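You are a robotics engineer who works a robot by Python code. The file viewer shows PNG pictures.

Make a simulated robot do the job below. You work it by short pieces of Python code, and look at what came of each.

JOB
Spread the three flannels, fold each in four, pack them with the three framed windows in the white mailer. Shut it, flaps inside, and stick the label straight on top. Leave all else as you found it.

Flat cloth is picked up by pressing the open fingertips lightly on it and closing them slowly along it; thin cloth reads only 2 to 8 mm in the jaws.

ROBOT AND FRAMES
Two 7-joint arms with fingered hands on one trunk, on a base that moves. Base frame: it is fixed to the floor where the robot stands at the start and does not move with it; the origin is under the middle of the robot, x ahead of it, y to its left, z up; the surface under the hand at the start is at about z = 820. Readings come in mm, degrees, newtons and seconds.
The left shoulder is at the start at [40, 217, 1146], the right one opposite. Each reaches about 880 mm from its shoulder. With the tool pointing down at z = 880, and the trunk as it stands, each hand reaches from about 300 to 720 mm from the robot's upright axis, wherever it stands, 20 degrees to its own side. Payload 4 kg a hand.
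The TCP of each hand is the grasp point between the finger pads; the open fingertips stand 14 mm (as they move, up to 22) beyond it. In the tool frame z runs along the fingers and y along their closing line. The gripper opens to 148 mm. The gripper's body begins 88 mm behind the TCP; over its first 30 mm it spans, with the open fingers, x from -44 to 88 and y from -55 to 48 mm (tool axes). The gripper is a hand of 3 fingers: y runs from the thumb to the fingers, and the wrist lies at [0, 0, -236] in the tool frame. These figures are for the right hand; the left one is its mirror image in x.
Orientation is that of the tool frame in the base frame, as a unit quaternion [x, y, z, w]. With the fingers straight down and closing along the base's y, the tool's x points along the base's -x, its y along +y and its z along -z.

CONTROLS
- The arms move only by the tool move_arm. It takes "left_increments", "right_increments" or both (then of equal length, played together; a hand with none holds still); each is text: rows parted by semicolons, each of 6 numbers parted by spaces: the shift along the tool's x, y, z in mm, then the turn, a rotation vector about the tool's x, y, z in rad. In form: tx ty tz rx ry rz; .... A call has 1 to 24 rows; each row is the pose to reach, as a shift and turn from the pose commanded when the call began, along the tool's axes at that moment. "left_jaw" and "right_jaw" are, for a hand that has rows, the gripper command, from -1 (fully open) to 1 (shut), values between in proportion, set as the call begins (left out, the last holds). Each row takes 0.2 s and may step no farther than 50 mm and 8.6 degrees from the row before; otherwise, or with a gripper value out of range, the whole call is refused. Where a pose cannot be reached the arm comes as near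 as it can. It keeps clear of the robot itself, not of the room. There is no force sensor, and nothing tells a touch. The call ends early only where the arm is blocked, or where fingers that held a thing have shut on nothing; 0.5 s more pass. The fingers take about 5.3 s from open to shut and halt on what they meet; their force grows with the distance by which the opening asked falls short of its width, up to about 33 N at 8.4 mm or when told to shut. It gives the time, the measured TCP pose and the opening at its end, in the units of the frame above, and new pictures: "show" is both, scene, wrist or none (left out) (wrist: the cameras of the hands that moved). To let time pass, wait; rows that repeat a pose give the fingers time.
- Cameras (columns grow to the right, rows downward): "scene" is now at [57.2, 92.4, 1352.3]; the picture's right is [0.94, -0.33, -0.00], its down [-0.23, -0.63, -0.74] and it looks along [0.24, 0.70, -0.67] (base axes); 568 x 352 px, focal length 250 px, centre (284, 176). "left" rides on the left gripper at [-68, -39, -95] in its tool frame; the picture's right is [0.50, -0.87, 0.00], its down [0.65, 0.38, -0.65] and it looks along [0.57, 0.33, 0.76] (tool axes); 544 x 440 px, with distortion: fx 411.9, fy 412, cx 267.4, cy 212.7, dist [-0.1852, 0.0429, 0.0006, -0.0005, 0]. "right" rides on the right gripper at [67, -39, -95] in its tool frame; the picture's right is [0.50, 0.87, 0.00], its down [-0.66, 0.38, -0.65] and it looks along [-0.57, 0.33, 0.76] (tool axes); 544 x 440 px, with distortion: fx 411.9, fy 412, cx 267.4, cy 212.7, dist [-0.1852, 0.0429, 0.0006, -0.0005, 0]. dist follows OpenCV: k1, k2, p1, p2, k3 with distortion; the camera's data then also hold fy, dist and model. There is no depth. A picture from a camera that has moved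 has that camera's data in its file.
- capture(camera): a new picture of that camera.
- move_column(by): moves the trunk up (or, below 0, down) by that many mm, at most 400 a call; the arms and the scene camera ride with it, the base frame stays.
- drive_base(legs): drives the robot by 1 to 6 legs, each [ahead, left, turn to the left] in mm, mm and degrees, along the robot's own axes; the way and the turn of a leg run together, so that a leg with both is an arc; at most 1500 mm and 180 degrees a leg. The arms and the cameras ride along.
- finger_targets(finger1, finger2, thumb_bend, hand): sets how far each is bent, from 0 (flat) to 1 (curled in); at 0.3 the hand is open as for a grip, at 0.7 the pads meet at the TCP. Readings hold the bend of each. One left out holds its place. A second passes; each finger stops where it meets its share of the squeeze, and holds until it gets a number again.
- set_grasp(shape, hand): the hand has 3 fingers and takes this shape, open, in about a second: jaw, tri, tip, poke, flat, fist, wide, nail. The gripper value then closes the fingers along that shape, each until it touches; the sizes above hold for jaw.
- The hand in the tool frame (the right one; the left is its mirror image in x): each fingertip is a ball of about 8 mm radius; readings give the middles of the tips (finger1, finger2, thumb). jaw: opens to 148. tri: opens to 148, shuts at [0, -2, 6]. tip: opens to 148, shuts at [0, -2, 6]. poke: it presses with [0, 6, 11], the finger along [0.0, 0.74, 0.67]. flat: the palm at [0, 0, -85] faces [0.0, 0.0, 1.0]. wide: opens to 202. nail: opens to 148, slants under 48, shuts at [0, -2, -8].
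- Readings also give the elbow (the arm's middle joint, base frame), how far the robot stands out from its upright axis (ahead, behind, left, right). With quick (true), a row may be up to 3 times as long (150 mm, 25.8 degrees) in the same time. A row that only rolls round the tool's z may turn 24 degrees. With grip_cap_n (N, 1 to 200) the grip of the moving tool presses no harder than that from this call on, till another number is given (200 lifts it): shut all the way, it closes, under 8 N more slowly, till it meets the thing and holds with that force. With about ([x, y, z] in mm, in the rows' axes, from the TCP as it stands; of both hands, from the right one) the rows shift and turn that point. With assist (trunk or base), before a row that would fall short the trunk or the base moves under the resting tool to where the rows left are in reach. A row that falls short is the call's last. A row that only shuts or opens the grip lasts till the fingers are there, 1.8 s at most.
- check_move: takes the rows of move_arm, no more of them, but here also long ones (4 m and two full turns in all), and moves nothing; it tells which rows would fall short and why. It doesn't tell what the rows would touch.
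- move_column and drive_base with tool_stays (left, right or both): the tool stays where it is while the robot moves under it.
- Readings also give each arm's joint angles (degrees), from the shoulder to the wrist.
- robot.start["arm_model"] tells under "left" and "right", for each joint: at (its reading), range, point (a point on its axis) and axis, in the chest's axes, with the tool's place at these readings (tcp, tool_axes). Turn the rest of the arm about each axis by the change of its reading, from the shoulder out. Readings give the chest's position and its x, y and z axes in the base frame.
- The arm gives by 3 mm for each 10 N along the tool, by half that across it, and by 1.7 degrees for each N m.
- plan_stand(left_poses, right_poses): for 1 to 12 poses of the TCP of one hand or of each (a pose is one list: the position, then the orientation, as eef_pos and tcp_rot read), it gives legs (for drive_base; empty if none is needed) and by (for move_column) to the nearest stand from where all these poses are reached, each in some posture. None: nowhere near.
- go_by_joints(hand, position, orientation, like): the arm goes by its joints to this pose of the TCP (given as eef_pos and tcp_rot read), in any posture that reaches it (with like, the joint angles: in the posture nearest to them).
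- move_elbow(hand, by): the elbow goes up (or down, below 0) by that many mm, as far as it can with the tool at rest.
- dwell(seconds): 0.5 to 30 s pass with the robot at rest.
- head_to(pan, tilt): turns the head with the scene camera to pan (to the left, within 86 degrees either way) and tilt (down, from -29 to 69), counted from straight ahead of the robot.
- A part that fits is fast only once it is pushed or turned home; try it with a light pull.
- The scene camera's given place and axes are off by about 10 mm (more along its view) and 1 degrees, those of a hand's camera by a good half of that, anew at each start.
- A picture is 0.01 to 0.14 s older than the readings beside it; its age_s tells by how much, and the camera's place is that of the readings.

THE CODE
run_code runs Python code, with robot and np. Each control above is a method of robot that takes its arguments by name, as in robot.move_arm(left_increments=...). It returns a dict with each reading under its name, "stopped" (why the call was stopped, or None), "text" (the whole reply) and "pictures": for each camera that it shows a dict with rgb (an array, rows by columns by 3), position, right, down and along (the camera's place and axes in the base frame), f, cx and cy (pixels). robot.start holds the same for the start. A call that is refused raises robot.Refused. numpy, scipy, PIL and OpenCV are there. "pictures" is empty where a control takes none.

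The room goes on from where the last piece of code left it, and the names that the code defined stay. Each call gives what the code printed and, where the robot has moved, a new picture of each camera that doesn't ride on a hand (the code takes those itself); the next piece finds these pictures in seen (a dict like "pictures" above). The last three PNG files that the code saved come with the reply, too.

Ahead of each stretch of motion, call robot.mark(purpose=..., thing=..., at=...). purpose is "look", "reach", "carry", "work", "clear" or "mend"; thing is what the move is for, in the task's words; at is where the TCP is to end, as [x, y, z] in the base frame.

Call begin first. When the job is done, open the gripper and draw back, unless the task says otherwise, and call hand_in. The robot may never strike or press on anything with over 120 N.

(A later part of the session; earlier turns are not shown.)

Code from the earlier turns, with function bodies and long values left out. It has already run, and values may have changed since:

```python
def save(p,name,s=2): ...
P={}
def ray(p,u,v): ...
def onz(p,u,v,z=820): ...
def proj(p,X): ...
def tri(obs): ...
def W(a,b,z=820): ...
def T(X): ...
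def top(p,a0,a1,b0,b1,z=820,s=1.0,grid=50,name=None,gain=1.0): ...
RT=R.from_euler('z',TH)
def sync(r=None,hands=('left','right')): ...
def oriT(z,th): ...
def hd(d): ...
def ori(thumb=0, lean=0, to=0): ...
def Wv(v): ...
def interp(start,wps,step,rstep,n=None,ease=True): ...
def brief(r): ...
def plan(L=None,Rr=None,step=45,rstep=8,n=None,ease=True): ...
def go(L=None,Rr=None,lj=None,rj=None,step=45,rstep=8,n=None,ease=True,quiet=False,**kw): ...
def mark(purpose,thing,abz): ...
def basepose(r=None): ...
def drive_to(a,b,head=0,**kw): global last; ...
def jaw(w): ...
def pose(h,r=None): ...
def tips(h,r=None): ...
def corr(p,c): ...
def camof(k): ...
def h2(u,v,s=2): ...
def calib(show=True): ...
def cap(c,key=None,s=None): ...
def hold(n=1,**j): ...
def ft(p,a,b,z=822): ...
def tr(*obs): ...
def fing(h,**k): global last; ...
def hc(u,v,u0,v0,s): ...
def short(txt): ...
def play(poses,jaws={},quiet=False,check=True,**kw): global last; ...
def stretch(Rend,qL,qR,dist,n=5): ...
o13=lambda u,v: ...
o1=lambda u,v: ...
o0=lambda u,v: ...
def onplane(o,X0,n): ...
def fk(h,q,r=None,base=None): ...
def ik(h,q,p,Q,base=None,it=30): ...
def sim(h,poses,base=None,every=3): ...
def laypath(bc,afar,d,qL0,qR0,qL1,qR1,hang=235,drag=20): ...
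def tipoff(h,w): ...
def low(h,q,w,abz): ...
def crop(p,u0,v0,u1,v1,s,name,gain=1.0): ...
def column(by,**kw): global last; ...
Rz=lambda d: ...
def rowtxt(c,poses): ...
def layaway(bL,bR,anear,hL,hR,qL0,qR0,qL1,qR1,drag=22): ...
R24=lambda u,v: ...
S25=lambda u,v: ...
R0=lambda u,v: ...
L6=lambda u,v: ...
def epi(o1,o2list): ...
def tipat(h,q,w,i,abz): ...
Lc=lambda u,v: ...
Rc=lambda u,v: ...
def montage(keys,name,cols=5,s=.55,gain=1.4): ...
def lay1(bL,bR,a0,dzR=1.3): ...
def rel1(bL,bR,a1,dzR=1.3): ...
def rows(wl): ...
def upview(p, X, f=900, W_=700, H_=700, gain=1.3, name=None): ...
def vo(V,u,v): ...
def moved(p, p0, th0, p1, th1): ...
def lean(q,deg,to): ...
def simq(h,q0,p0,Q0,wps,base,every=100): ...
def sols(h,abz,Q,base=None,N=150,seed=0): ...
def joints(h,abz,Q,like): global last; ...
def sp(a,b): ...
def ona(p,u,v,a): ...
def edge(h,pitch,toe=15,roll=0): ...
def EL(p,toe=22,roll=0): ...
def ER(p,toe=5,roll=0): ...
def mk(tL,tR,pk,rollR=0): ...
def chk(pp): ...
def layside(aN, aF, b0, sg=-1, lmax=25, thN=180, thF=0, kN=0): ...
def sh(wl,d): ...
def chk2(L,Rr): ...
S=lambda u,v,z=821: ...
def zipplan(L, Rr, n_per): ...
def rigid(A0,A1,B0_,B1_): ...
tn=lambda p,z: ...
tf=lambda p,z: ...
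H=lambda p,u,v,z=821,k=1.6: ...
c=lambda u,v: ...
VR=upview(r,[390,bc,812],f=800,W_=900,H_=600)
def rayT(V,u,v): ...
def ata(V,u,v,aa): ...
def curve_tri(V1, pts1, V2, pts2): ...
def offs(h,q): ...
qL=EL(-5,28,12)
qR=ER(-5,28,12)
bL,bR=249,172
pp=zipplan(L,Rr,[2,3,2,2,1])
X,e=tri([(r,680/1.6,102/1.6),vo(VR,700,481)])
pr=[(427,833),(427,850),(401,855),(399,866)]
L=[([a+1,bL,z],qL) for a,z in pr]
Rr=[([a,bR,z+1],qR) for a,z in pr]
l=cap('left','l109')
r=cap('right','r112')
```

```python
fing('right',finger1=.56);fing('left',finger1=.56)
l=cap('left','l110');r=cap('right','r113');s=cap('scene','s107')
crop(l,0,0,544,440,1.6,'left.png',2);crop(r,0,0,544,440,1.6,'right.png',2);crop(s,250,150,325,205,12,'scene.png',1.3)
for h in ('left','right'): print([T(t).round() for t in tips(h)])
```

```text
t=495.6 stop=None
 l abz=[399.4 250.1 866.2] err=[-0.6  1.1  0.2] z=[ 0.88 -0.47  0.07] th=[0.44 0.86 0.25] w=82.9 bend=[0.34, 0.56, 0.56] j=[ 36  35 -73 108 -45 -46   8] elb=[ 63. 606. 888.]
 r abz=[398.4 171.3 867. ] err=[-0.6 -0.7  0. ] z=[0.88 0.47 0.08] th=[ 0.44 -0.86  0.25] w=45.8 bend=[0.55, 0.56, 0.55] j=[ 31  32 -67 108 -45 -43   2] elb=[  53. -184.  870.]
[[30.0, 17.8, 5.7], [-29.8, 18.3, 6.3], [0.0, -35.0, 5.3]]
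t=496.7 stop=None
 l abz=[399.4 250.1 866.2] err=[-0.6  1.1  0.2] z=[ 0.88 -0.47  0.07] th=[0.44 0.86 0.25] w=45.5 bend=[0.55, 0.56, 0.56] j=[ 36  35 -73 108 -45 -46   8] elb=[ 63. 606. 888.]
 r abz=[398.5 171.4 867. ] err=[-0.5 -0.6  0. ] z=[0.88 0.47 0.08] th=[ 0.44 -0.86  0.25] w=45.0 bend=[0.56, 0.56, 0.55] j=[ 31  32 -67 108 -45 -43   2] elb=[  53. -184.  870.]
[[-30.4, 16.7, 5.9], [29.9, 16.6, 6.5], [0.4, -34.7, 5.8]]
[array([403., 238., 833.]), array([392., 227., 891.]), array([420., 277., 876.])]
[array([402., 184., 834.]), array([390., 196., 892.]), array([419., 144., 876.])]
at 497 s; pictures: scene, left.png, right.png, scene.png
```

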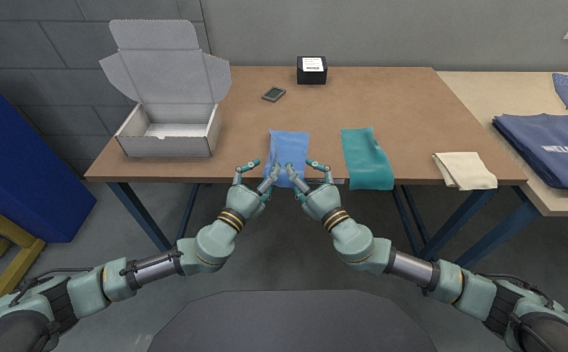

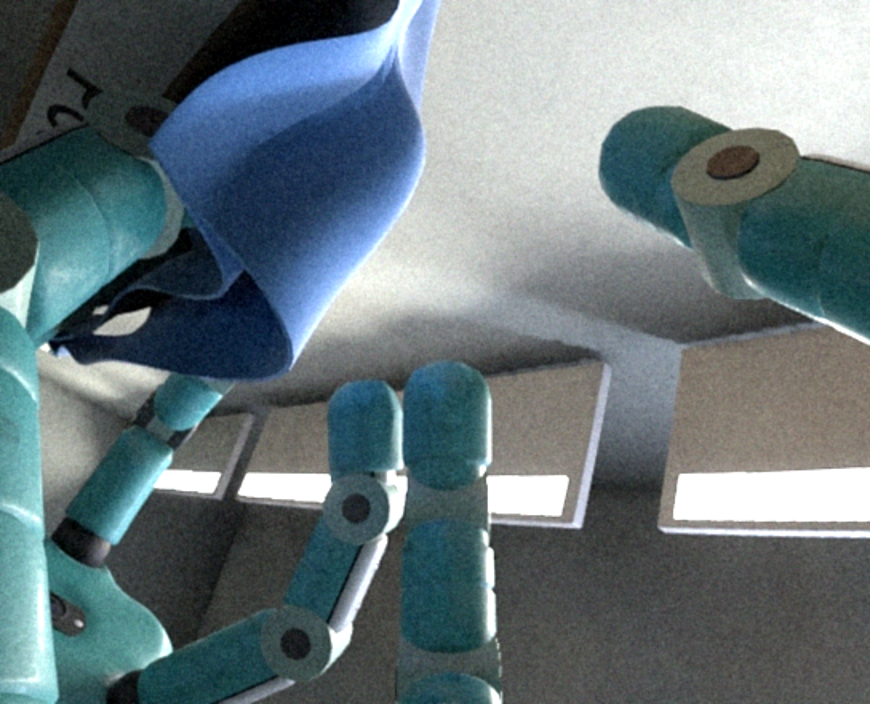

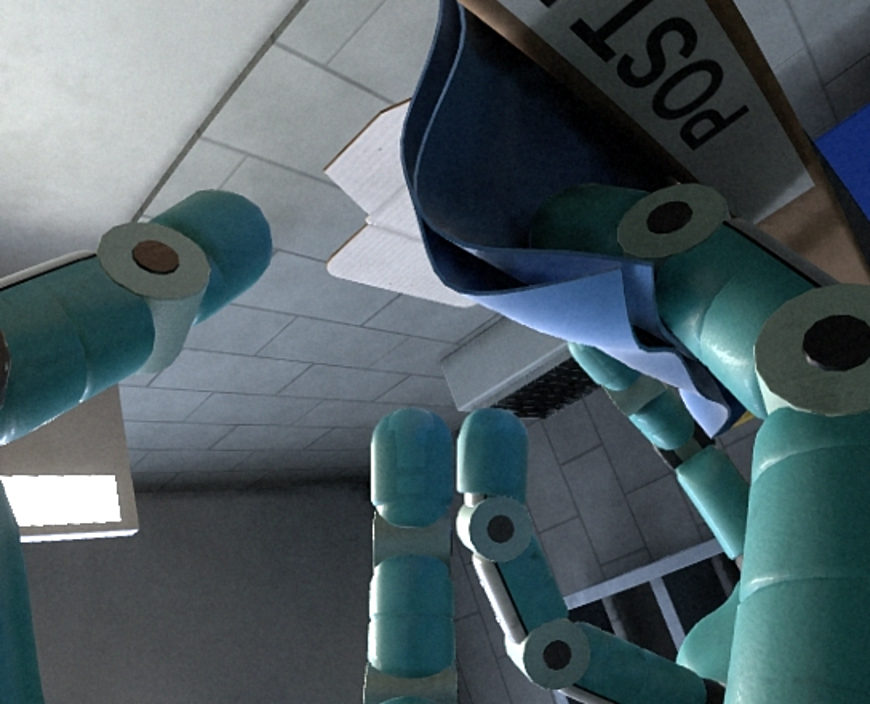

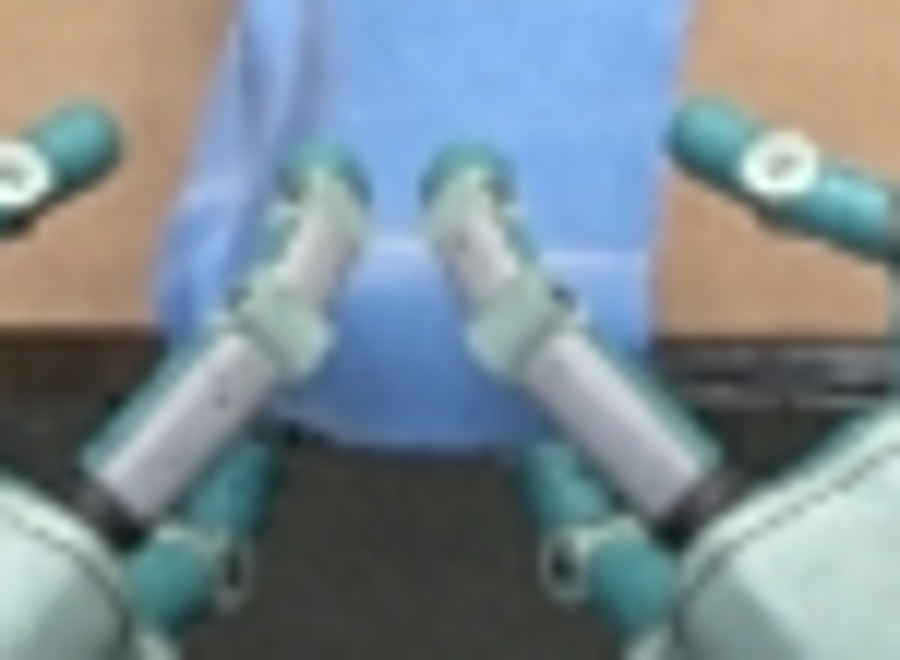

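```python
fing('right',finger1=.76,finger2=.76,thumb_bend=.5);fing('left',finger1=.76,finger2=.76,thumb_bend=.5)
l=cap('left','l111');r=cap('right','r114');s=cap('scene','s108')
crop(l,0,0,544,440,1.6,'left.png',2);crop(r,0,0,544,440,1.6,'right.png',2);crop(s,240,120,335,205,10,'scene.png',1.3)
for h in ('left','right'): print([T(t).round() for t in tips(h)])
```

```text
t=498.0 stop=None
 l abz=[399.4 250.1 866.2] err=[-0.6  1.1  0.2] z=[ 0.88 -0.47  0.07] th=[0.44 0.86 0.25] w=45.5 bend=[0.56, 0.56, 0.56] j=[ 36  35 -73 108 -45 -47   8] elb=[ 63. 606. 888.]
 r abz=[398.5 171.4 867. ] err=[-0.5 -0.6  0. ] z=[0.88 0.47 0.08] th=[ 0.44 -0.86  0.25] w=30.9 bend=[0.72, 0.71, 0.5] j=[ 31  32 -67 108 -45 -43   2] elb=[  53. -184.  870.]
[[7.2, 1.0, 3.6], [-8.7, -0.2, 3.5], [0.4, -44.9, 6.0]]
t=499.0 stop=None
 l abz=[399.3 249.6 866.2] err=[-0.7  0.6  0.2] z=[ 0.88 -0.47  0.07] th=[0.44 0.86 0.25] w=32.5 bend=[0.71, 0.71, 0.5] j=[ 36  35 -73 108 -45 -46   8] elb=[ 63. 606. 888.]
 r abz=[398.4 171.9 867. ] err=[-0.6 -0.1  0. ] z=[0.88 0.47 0.08] th=[ 0.44 -0.86  0.25] w=30.9 bend=[0.72, 0.71, 0.5] j=[ 31  32 -67 108 -45 -43   2] elb=[  53. -183.  870.]
[[-7.8, 2.0, 2.9], [7.6, 2.0, 3.1], [-0.4, -44.9, 5.2]]
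[array([402., 248., 858.]), array([400., 245., 873.]), array([424., 286., 877.])]
[array([402., 172., 860.]), array([400., 175., 876.]), array([424., 136., 878.])]
at 499 s; pictures: scene, left.png, right.png, scene.png
```

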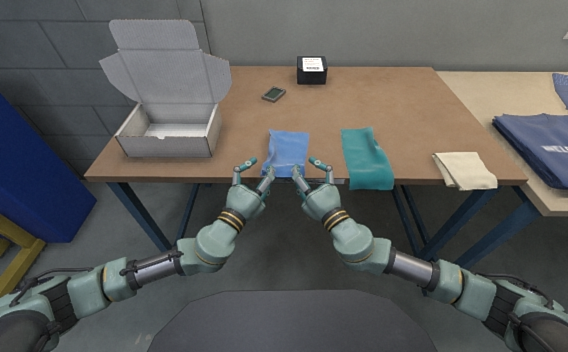

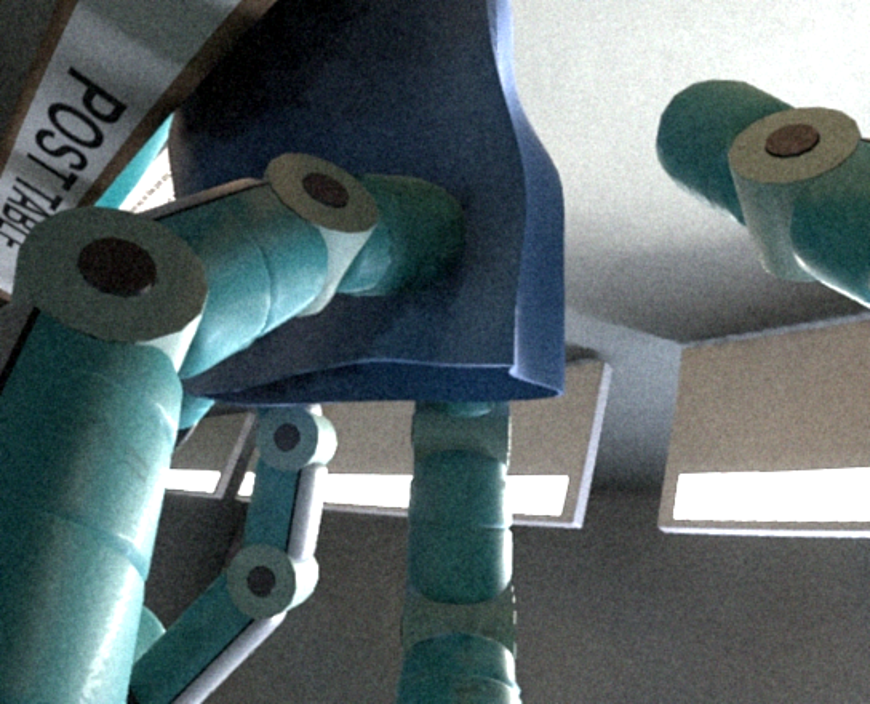

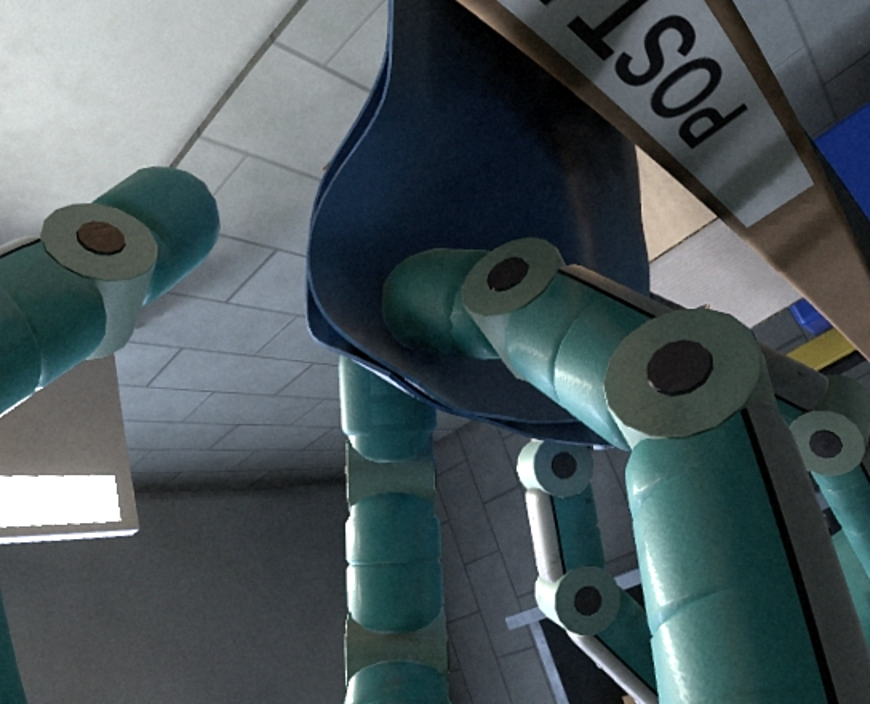

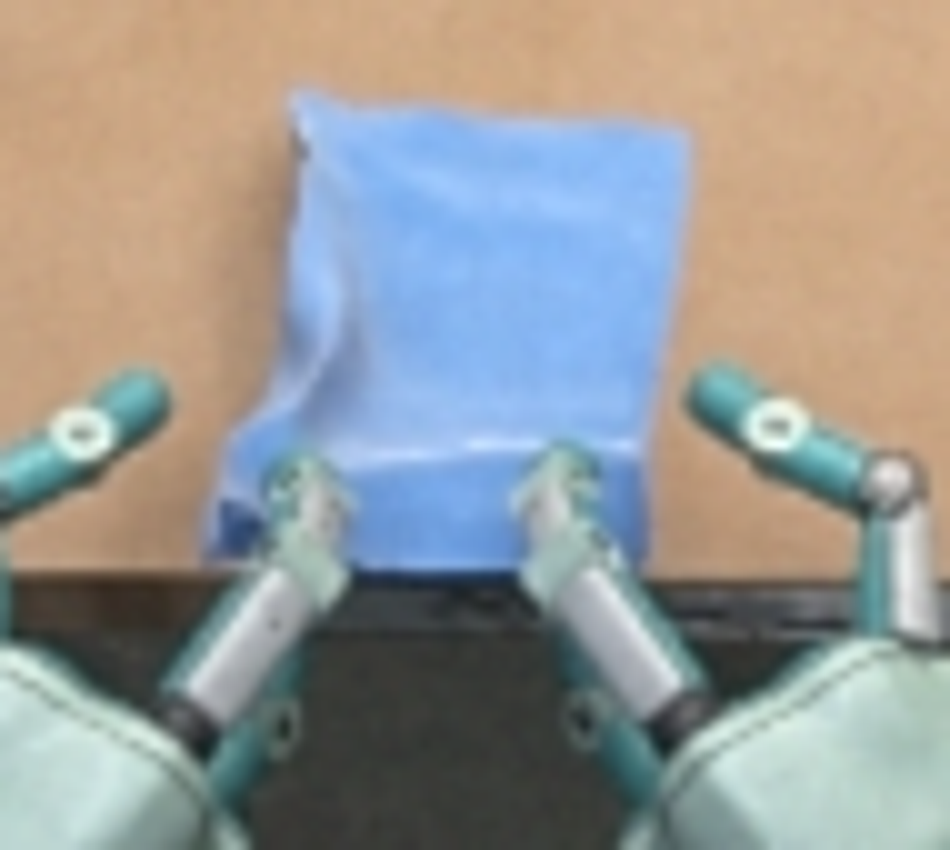

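```python
tL=tR=22; bL,bR=249.5,172
mark('work','blue flannel',[388,210,1062])
go([([403,bL,915],EL(10,26,7),25),([404,bL,975],EL(22,24,2),35),([398,bL,1035],EL(30,tL),35),([388,bL,1062],EL(32,tL),22)],
   [([402,bR,915],ER(10,26,7),25),([403,bR,975],ER(22,24,2),35),([397,bR,1035],ER(30,tR),35),([387,bR,1062],ER(32,tR),22)])
s=cap('scene','s109');crop(s,230,90,340,210,8,'scene.png',1.3);l=cap('left','l112',1.3);r=cap('right','r115',1.3)
```

```text
t=501.3 stop=None
 l abz=[ 386.7  249.8 1062.5] err=[-1.3  0.3  0.5] z=[ 0.79 -0.37 -0.49] th=[ 0.32  0.93 -0.19] w=32.2 bend=[0.71, 0.71, 0.5] j=[  75   32  -62  130   69 -103   14] elb=[ 188.  593. 1068.]
 r abz=[ 385.7  171.5 1062. ] err=[-1.3 -0.5  0. ] z=[ 0.79  0.38 -0.49] th=[ 0.32 -0.93 -0.2 ] w=32.0 bend=[0.71, 0.71, 0.5] j=[  70   28  -55  130   71 -110   14] elb=[ 195. -158. 1039.]
at 502 s; pictures: scene, scene.png, left.png, right.png
```

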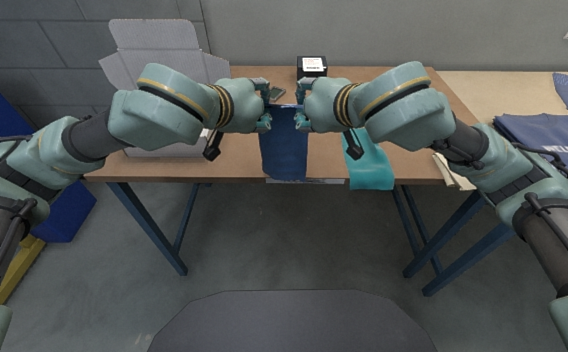

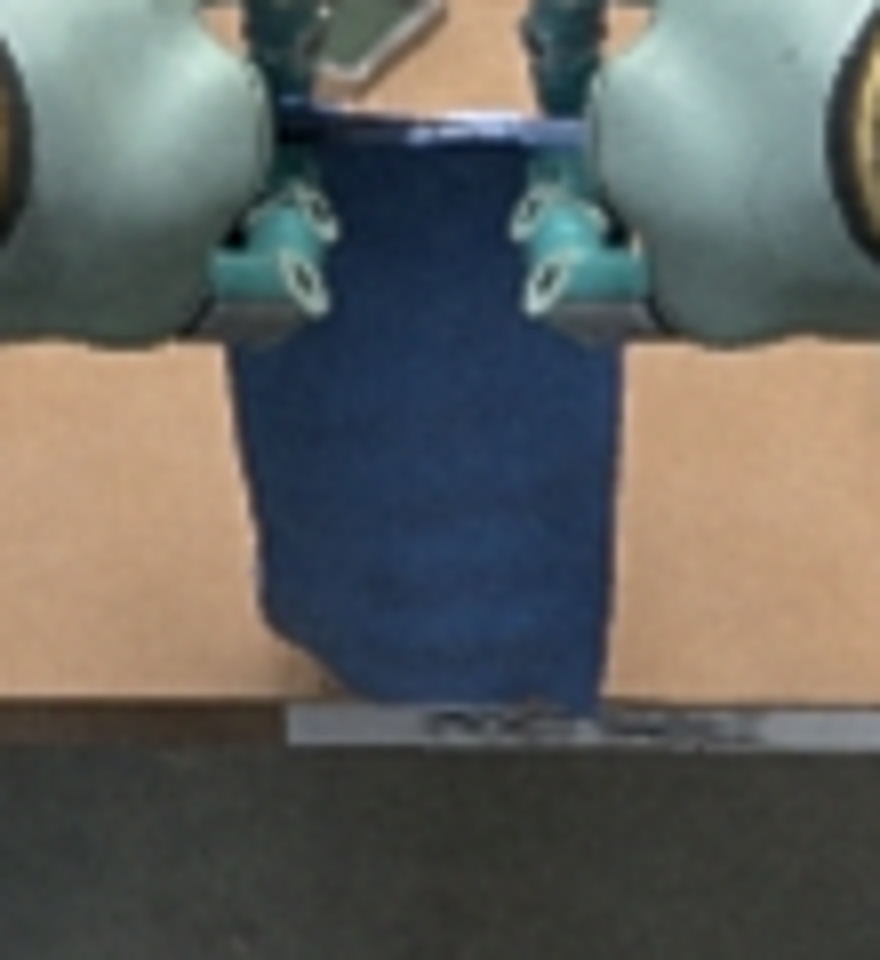

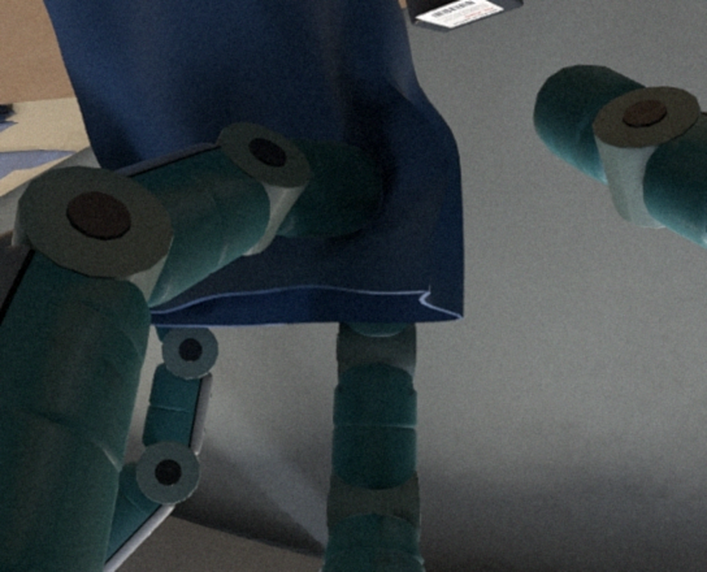

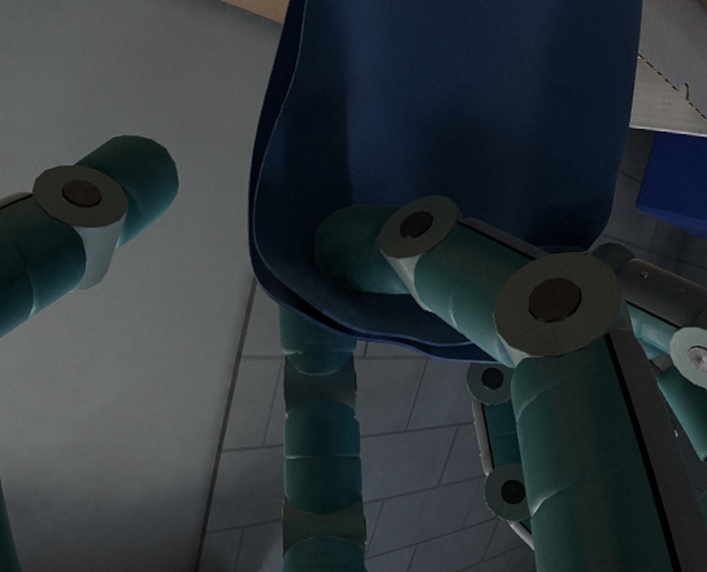

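```python
p=P['s109']
for (u,v) in ((268,625),(370,700),(480,703),(598,718),(230,350),(622,350)):
    uu,vv=230+u/8-.44,90+v/8-.44
    print([ona(p,uu,vv,a).round() for a in (385,395,405,420)])
print(T(onz(p,230+150/8-.44,90+700/8-.44)).round(),T(onz(p,230+750/8-.44,90+702/8-.44)).round())
```

```text
[array([385., 257., 886.]), array([395., 258., 875.]), array([405., 260., 865.]), array([420., 261., 849.])]
[array([385., 227., 850.]), array([395., 227., 839.]), array([405., 227., 828.]), array([420., 228., 811.])]
[array([385., 191., 848.]), array([395., 190., 837.]), array([405., 190., 825.]), array([420., 189., 808.])]
[array([385., 152., 840.]), array([395., 151., 828.]), array([405., 149., 817.]), array([420., 147., 800.])]
[array([385., 261., 993.]), array([395., 262., 986.]), array([405., 263., 978.]), array([420., 265., 966.])]
[array([385., 154., 992.]), array([395., 153., 984.]), array([405., 152., 976.]), array([420., 150., 964.])]
[413. 303. 820.] [409.  97. 820.]
at 502 s; pictures: none, as the robot has not moved
```

```python
E=412
prof=[(-42,1052,31,16),(-40,1020,32,22),(-7,1014,34,18),(43,1004,38,26),(93,961,42,28),(120,922,44,24),(128,905,44,15)]
mark('work','blue flannel',[E+128,210,905])
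go([([E+1+a,bL,z],EL(p,tL),v) for a,z,p,v in prof],[([E+a,bR,z],ER(p,tR),v) for a,z,p,v in prof])
s=cap('scene','s110');crop(s,240,110,330,205,9,'scene.png',1.3);top(s,330,600,100,320,z=822,s=3.5,name='top.png',gain=1.3);
```

```text
t=506.0 stop=None
 l abz=[540.7 249.8 905.7] err=[-0.3  0.3  0.7] z=[ 0.67 -0.37 -0.64] th=[ 0.27  0.93 -0.26] w=32.0 bend=[0.71, 0.71, 0.5] j=[ 66  24 -64  85  62 -67 -23] elb=[ 193.  542. 1009.]
 r abz=[539.3 171.8 905.2] err=[-0.7 -0.2  0.2] z=[ 0.67  0.37 -0.64] th=[ 0.27 -0.93 -0.26] w=32.0 bend=[0.71, 0.71, 0.5] j=[ 62  20 -57  86  60 -73 -24] elb=[ 193. -114.  989.]
at 506 s; pictures: scene, scene.png, top.png
```

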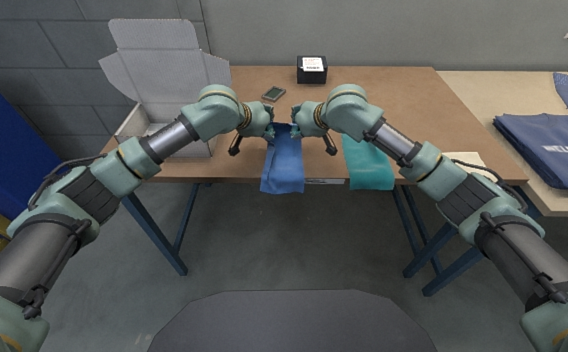

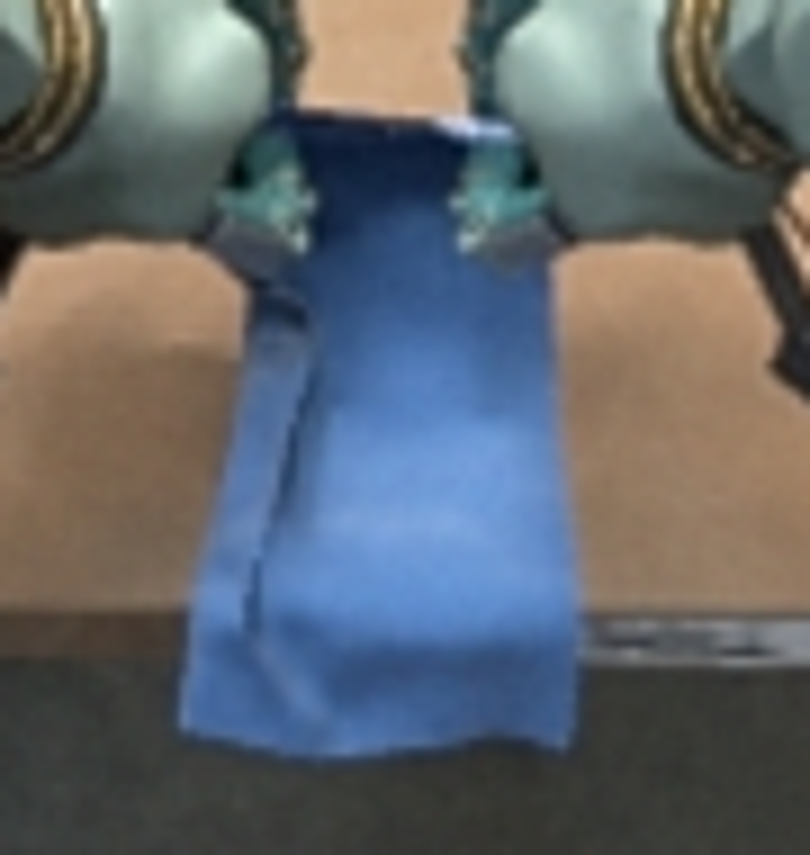

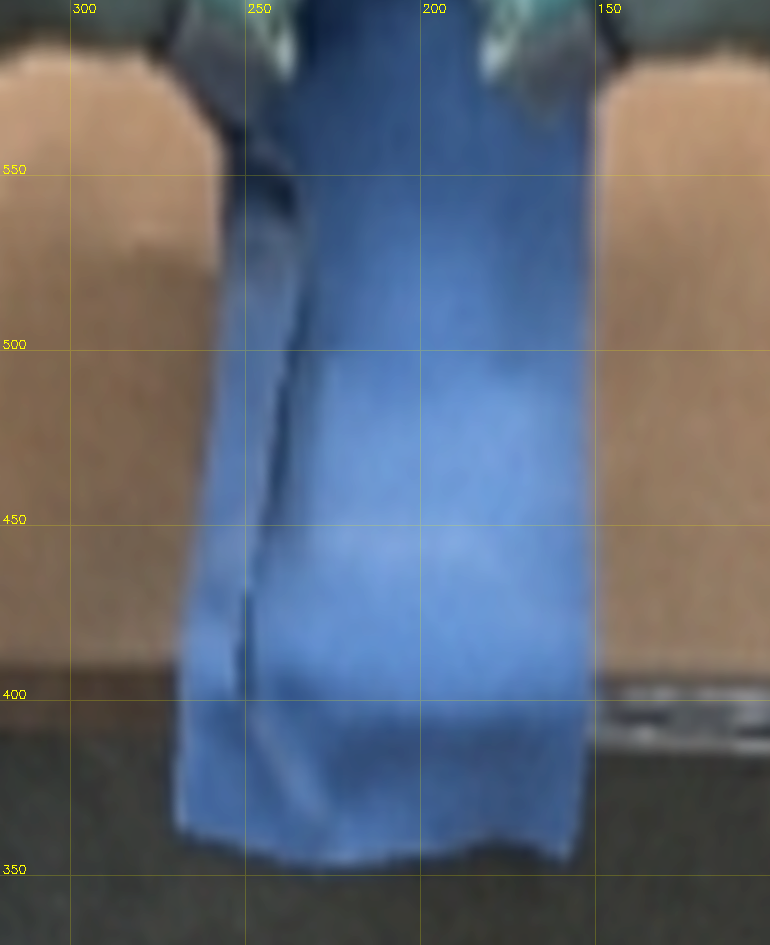

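```python
prof=[(148,895,45,14),(162,888,46,10)]
go([([E+1+a,bL,z],EL(p,tL),v) for a,z,p,v in prof],[([E+a,bR,z],ER(p,tR),v) for a,z,p,v in prof],quiet=True)
s=cap('scene','s111');crop(s,240,110,330,205,9,'scene.png',1.3);
o=T(s['position']); print(np.linalg.norm(o-[E,210,820])/250)
```

```text
2.758004606398027
at 508 s; pictures: scene, scene.png
```

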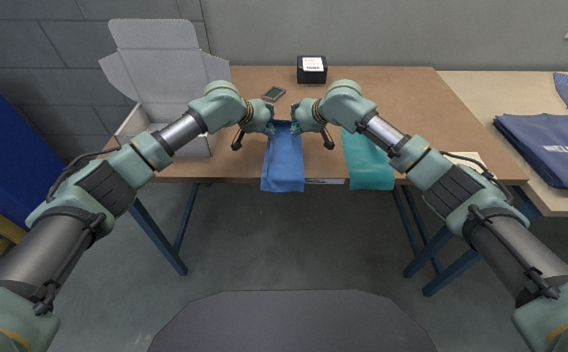

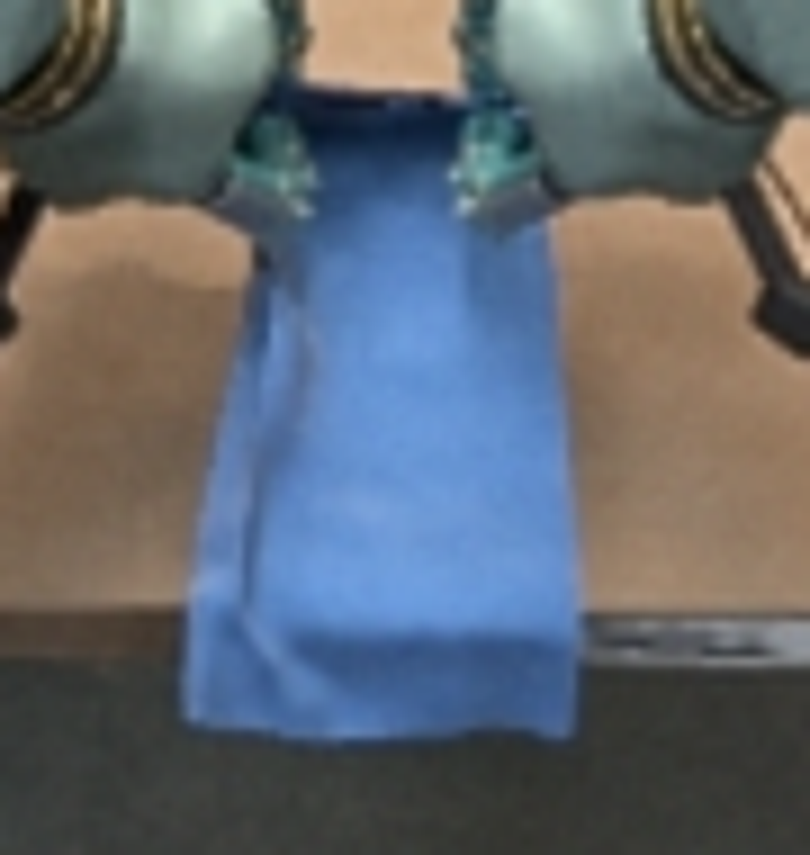

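```python
prof=[(167,886,46,10),(143,904,44,22),(107,920,42,26),(63,918,38,26),(28,897,33,24),(5,868,28,20),(-5,842,25,12)]
mark('work','blue flannel',[E-5,210,842])
go([([E+1+a,bL+1,z],EL(p,tL),v) for a,z,p,v in prof],[([E+a,bR+1,z],ER(p,tR),v) for a,z,p,v in prof])
s=cap('scene','s112');crop(s,240,130,330,205,10,'scene.png',1.3);l=cap('left','l113');r=cap('right','r116')
crop(l,0,0,544,440,1.5,'left.png',1.8);crop(r,0,0,544,440,1.5,'right.png',1.8);
```

```text
t=510.6 stop=None
 l abz=[407.4 251.  842.9] err=[-0.6  0.5  0.9] z=[ 0.84 -0.37 -0.39] th=[ 0.34  0.93 -0.16] w=32.0 bend=[0.71, 0.71, 0.5] j=[ 40  32 -65 116  16 -67  -4] elb=[ 91. 591. 899.]
 r abz=[406.5 173.  842.4] err=[-0.5 -0.   0.4] z=[ 0.84  0.38 -0.39] th=[ 0.34 -0.93 -0.16] w=32.0 bend=[0.71, 0.71, 0.5] j=[ 36  28 -60 116  17 -69 -10] elb=[  84. -160.  878.]
at 511 s; pictures: scene, scene.png, left.png, right.png
```

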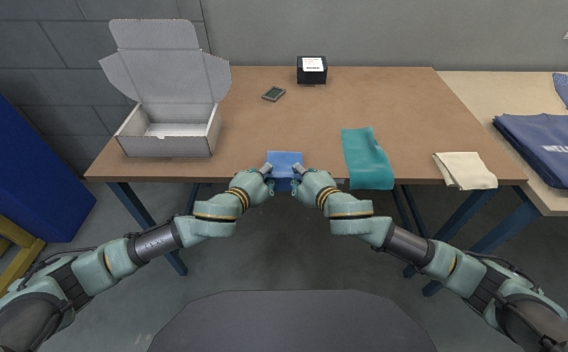

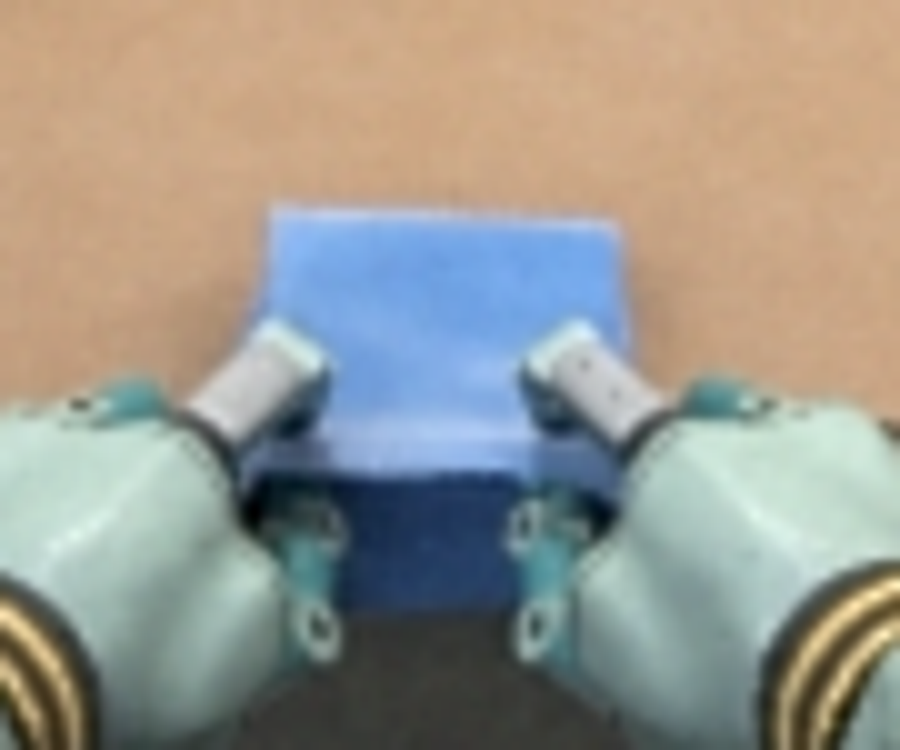

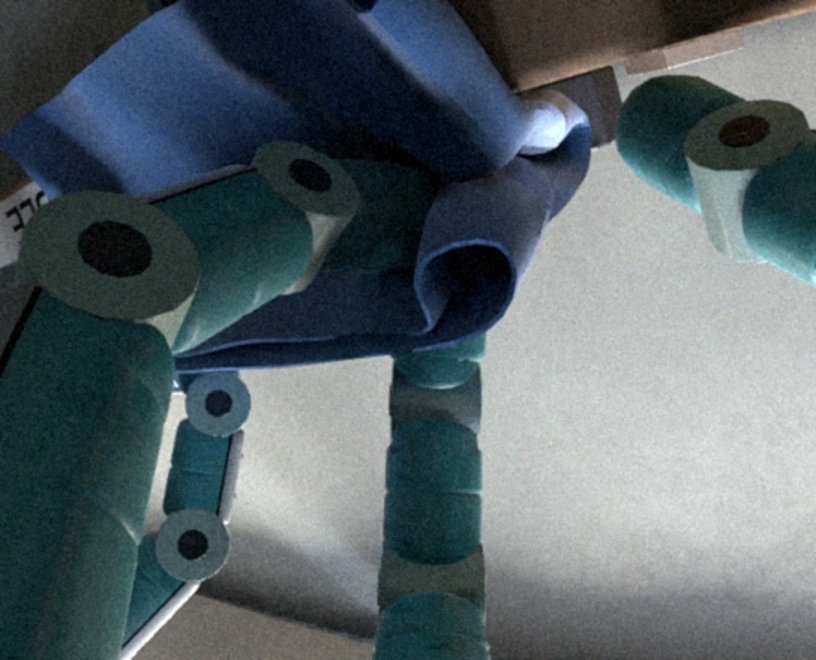

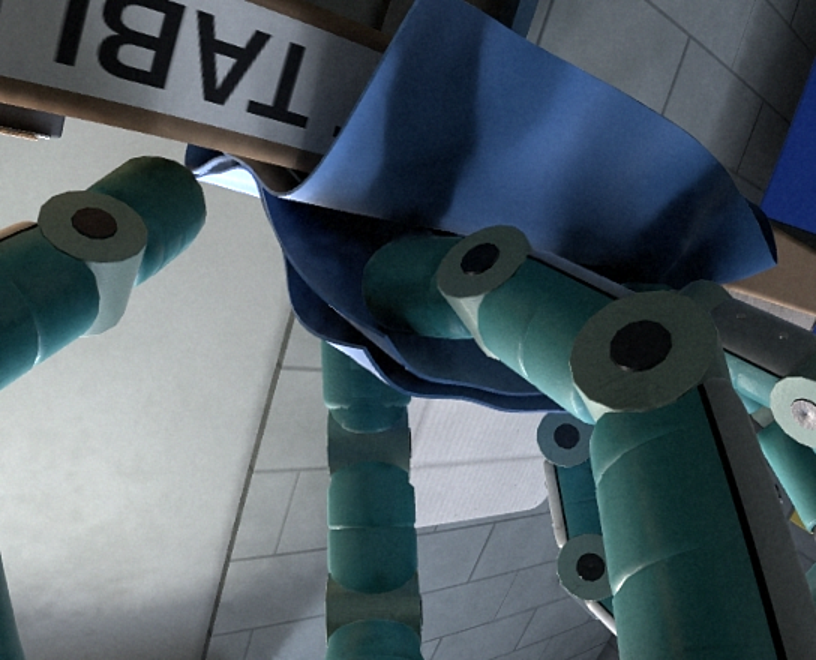

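```python
p=P['s112']
f=lambda u,v,z: T(onz(p,240+u/10-.45,130+v/10-.45,z)).round(1)
print('fold',f(272,205,827),f(620,225,827),'held end',f(430,475,850),'bottom',[ona(p,240+430/10-.45,130+608/10-.45,a).round() for a in (385,395,405)])
mark('clear','blue flannel',[350,210,852])
fing('right',finger1=.70,finger2=.56)
fing('left',finger1=.70,finger2=.56)
go([([398,bL+17,842],EL(25,tL),10),([382,bL+30,843],EL(25,tL),14),([350,bL+32,850],EL(22,tL),22)],
   [([397,bR-15,842],ER(25,tR),10),([381,bR-28,843],ER(25,tR),14),([350,bR-30,850],ER(22,tR),22)])
s=cap('scene','s113');crop(s,240,130,330,205,10,'scene.png',1.3);l=cap('left','l114');r=cap('right','r117')
upview(l,[400,210,812],f=800,W_=900,H_=600,gain=2.2,name='left.png');upview(r,[400,210,812],f=800,W_=900,H_=600,gain=2.2,name='right.png');
```

```text
fold [514.  255.8 827. ] [503.6 151.7 827. ] held end [384.3 209.  850. ] bottom [array([385., 209., 794.]), array([395., 209., 781.]), array([405., 209., 769.])]
t=511.5 stop=None
 l abz=[407.4 251.7 843. ] err=[-0.6  1.2  1. ] z=[ 0.84 -0.37 -0.39] th=[ 0.34  0.93 -0.16] w=31.2 bend=[0.71, 0.71, 0.5] j=[ 40  32 -65 116  16 -67  -4] elb=[ 91. 592. 900.]
 r abz=[406.4 172.6 842.3] err=[-0.6 -0.4  0.3] z=[ 0.84  0.38 -0.39] th=[ 0.34 -0.93 -0.16] w=34.8 bend=[0.7, 0.57, 0.5] j=[ 36  28 -60 116  17 -69 -10] elb=[  84. -160.  878.]
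[[6.9, 3.6, 5.8], [-29.4, 15.7, 6.2], [0.4, -44.9, 6.0]]
t=512.3 stop=None
 l abz=[407.4 251.5 843. ] err=[-0.6  1.   1. ] z=[ 0.84 -0.37 -0.39] th=[ 0.34  0.93 -0.16] w=35.1 bend=[0.7, 0.57, 0.5] j=[ 40  32 -65 116  16 -67  -4] elb=[ 91. 592. 900.]
 r abz=[406.4 172.8 842.4] err=[-0.6 -0.2  0.4] z=[ 0.84  0.38 -0.39] th=[ 0.34 -0.93 -0.16] w=34.8 bend=[0.7, 0.56, 0.5] j=[ 36  28 -60 116  17 -69 -10] elb=[  84. -160.  878.]
[[-7.1, 4.1, 5.5], [27.8, 15.8, 5.9], [-0.4, -44.9, 5.2]]
t=514.4 stop=None
 l abz=[348.8 282.2 850.9] err=[-1.2  0.7  0.9] z=[ 0.86 -0.37 -0.34] th=[ 0.35  0.93 -0.14] w=35.1 bend=[0.7, 0.56, 0.5] j=[ 32  39 -64 128   9 -70  -2] elb=[ 45. 629. 891.]
 r abz=[349.1 141.8 850.6] err=[-0.9 -0.2  0.6] z=[ 0.86  0.38 -0.35] th=[ 0.35 -0.93 -0.14] w=34.8 bend=[0.7, 0.56, 0.5] j=[ 28  34 -58 128  11 -71  -8] elb=[  38. -197.  868.]
at 514 s; pictures: scene, scene.png, left.png, right.png
```

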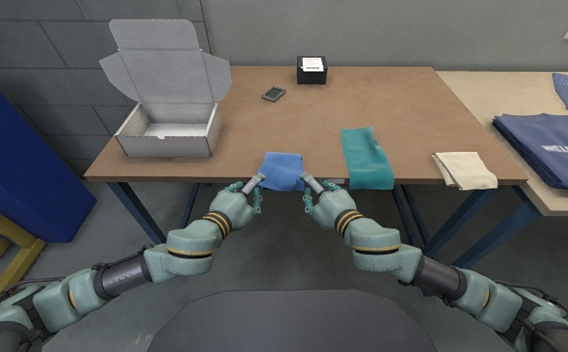

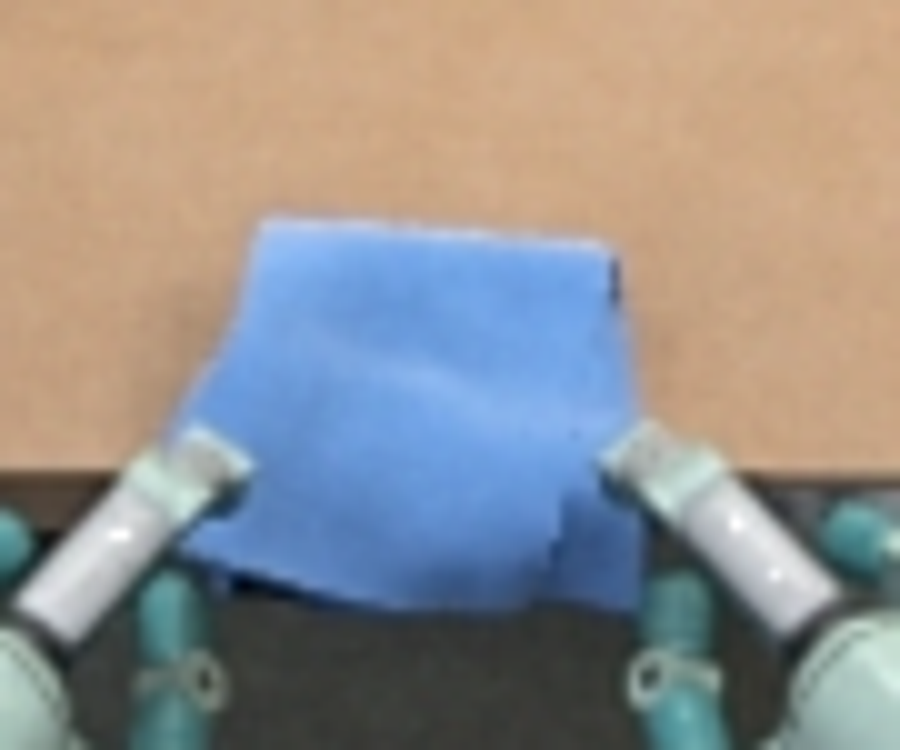

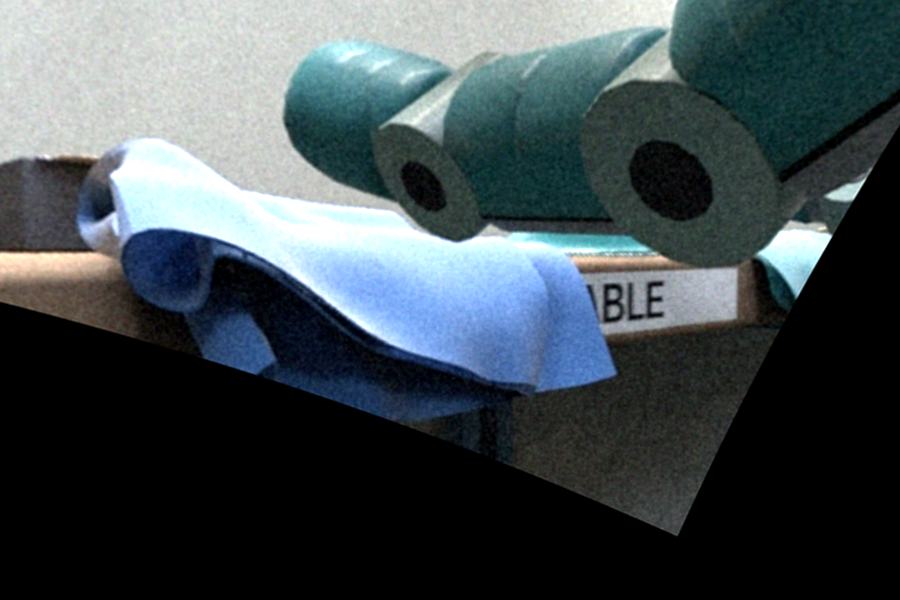

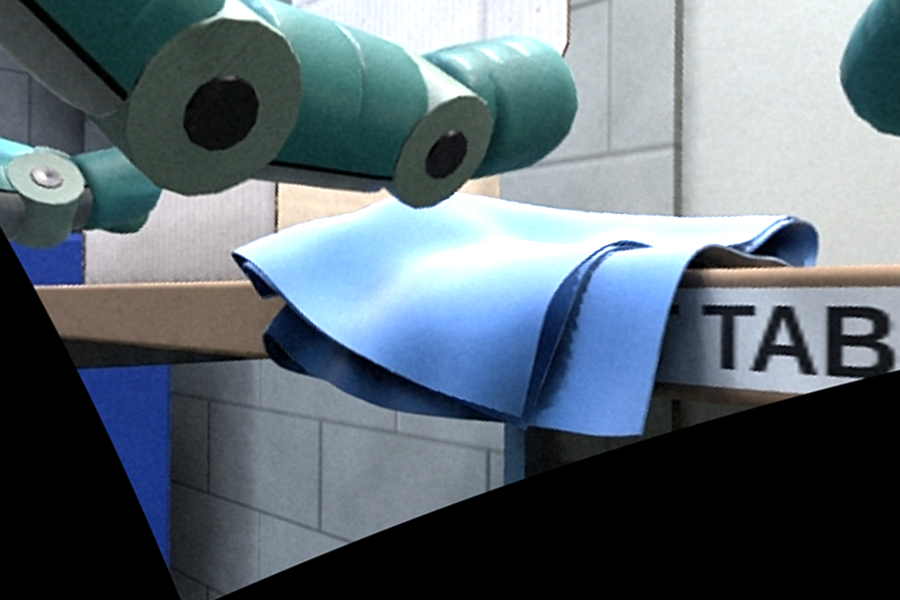

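```python
bc=-37
mark('reach','teal flannel',[352,bc,833])
drive_to(-172,bc)
qL=EL(-5,25,12);qR=ER(-5,25,12)
go([([350,bc+46,834],qL,15)],[([349,bc-46,834],qR,15)],lj=jaw(54),rj=jaw(54))
fing('left',finger1=.38);fing('right',finger1=.38)
s=cap('scene','s114');l=cap('left','l115');r=cap('right','r118')
top(s,330,680,-170,100,z=822,s=2.8,name='top.png',gain=1.5)
VL=upview(l,[395,bc,812],f=800,W_=900,H_=600,gain=2.2,name='left.png');VR=upview(r,[395,bc,812],f=800,W_=900,H_=600,gain=2.2,name='right.png');
```

```text
t=516.7 stop=None
 l abz=[347.6  32.6 850.8] err=[0. 0. 0.] z=[ 0.86 -0.38 -0.35] th=[ 0.35  0.93 -0.14] w=35.1 bend=[0.7, 0.56, 0.5] j=[ 32  39 -64 128   9 -70  -2] elb=[ 44. 380. 891.]
 r abz=[ 347.4 -107.9  850. ] err=[0. 0. 0.] z=[ 0.86  0.38 -0.35] th=[ 0.35 -0.93 -0.14] w=34.8 bend=[0.7, 0.56, 0.5] j=[ 28  34 -58 128  11 -71  -8] elb=[  35. -445.  868.]
(array([-165.36024678,  -43.97998164]), 0.0) [550.0, 280.0, 500.0, 480.0]
t=518.5 stop=None
 l abz=[350.5   9.5 834.2] err=[0.5 0.5 0.2] z=[ 0.9  -0.42  0.08] th=[0.39 0.89 0.24] w=52.8 bend=[0.56, 0.56, 0.55] j=[ 22  34 -66 111 -54 -47   6] elb=[  3. 353. 848.]
 r abz=[349.4 -81.9 833.9] err=[ 0.4  1.1 -0.1] z=[0.9  0.42 0.08] th=[ 0.39 -0.89  0.24] w=53.8 bend=[0.56, 0.56, 0.55] j=[ 18  30 -61 110 -53 -43  -1] elb=[  -9. -421.  832.]
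t=519.4 stop=None
 l abz=[350.4   9.6 834.4] err=[0.4 0.6 0.4] z=[ 0.9  -0.42  0.08] th=[0.39 0.89 0.24] w=74.6 bend=[0.38, 0.56, 0.55] j=[ 22  34 -66 111 -53 -47   6] elb=[  3. 353. 848.]
 r abz=[349.3 -82.1 834.1] err=[0.3 0.9 0.1] z=[0.9  0.42 0.08] th=[ 0.39 -0.89  0.24] w=53.8 bend=[0.56, 0.56, 0.55] j=[ 18  30 -61 110 -53 -43  -1] elb=[  -9. -421.  832.]
[[-57.8, 32.8, 6.8], [30.1, 16.2, 5.8], [-0.5, -35.1, 5.8]]
t=520.3 stop=None
 l abz=[350.3   9.8 833.9] err=[ 0.3  0.8 -0.1] z=[ 0.9  -0.42  0.08] th=[0.39 0.89 0.24] w=74.9 bend=[0.38, 0.56, 0.55] j=[ 22  34 -66 111 -54 -47   6] elb=[  3. 353. 848.]
 r abz=[349.3 -82.1 834.1] err=[0.3 0.9 0.1] z=[0.9  0.42 0.08] th=[ 0.39 -0.89  0.24] w=74.6 bend=[0.38, 0.56, 0.55] j=[ 18  30 -61 110 -53 -43  -1] elb=[  -9. -421.  832.]
[[57.7, 32.9, 6.3], [-30.0, 17.2, 6.5], [0.3, -35.0, 5.7]]
at 520 s; pictures: scene, top.png, left.png, right.png
```

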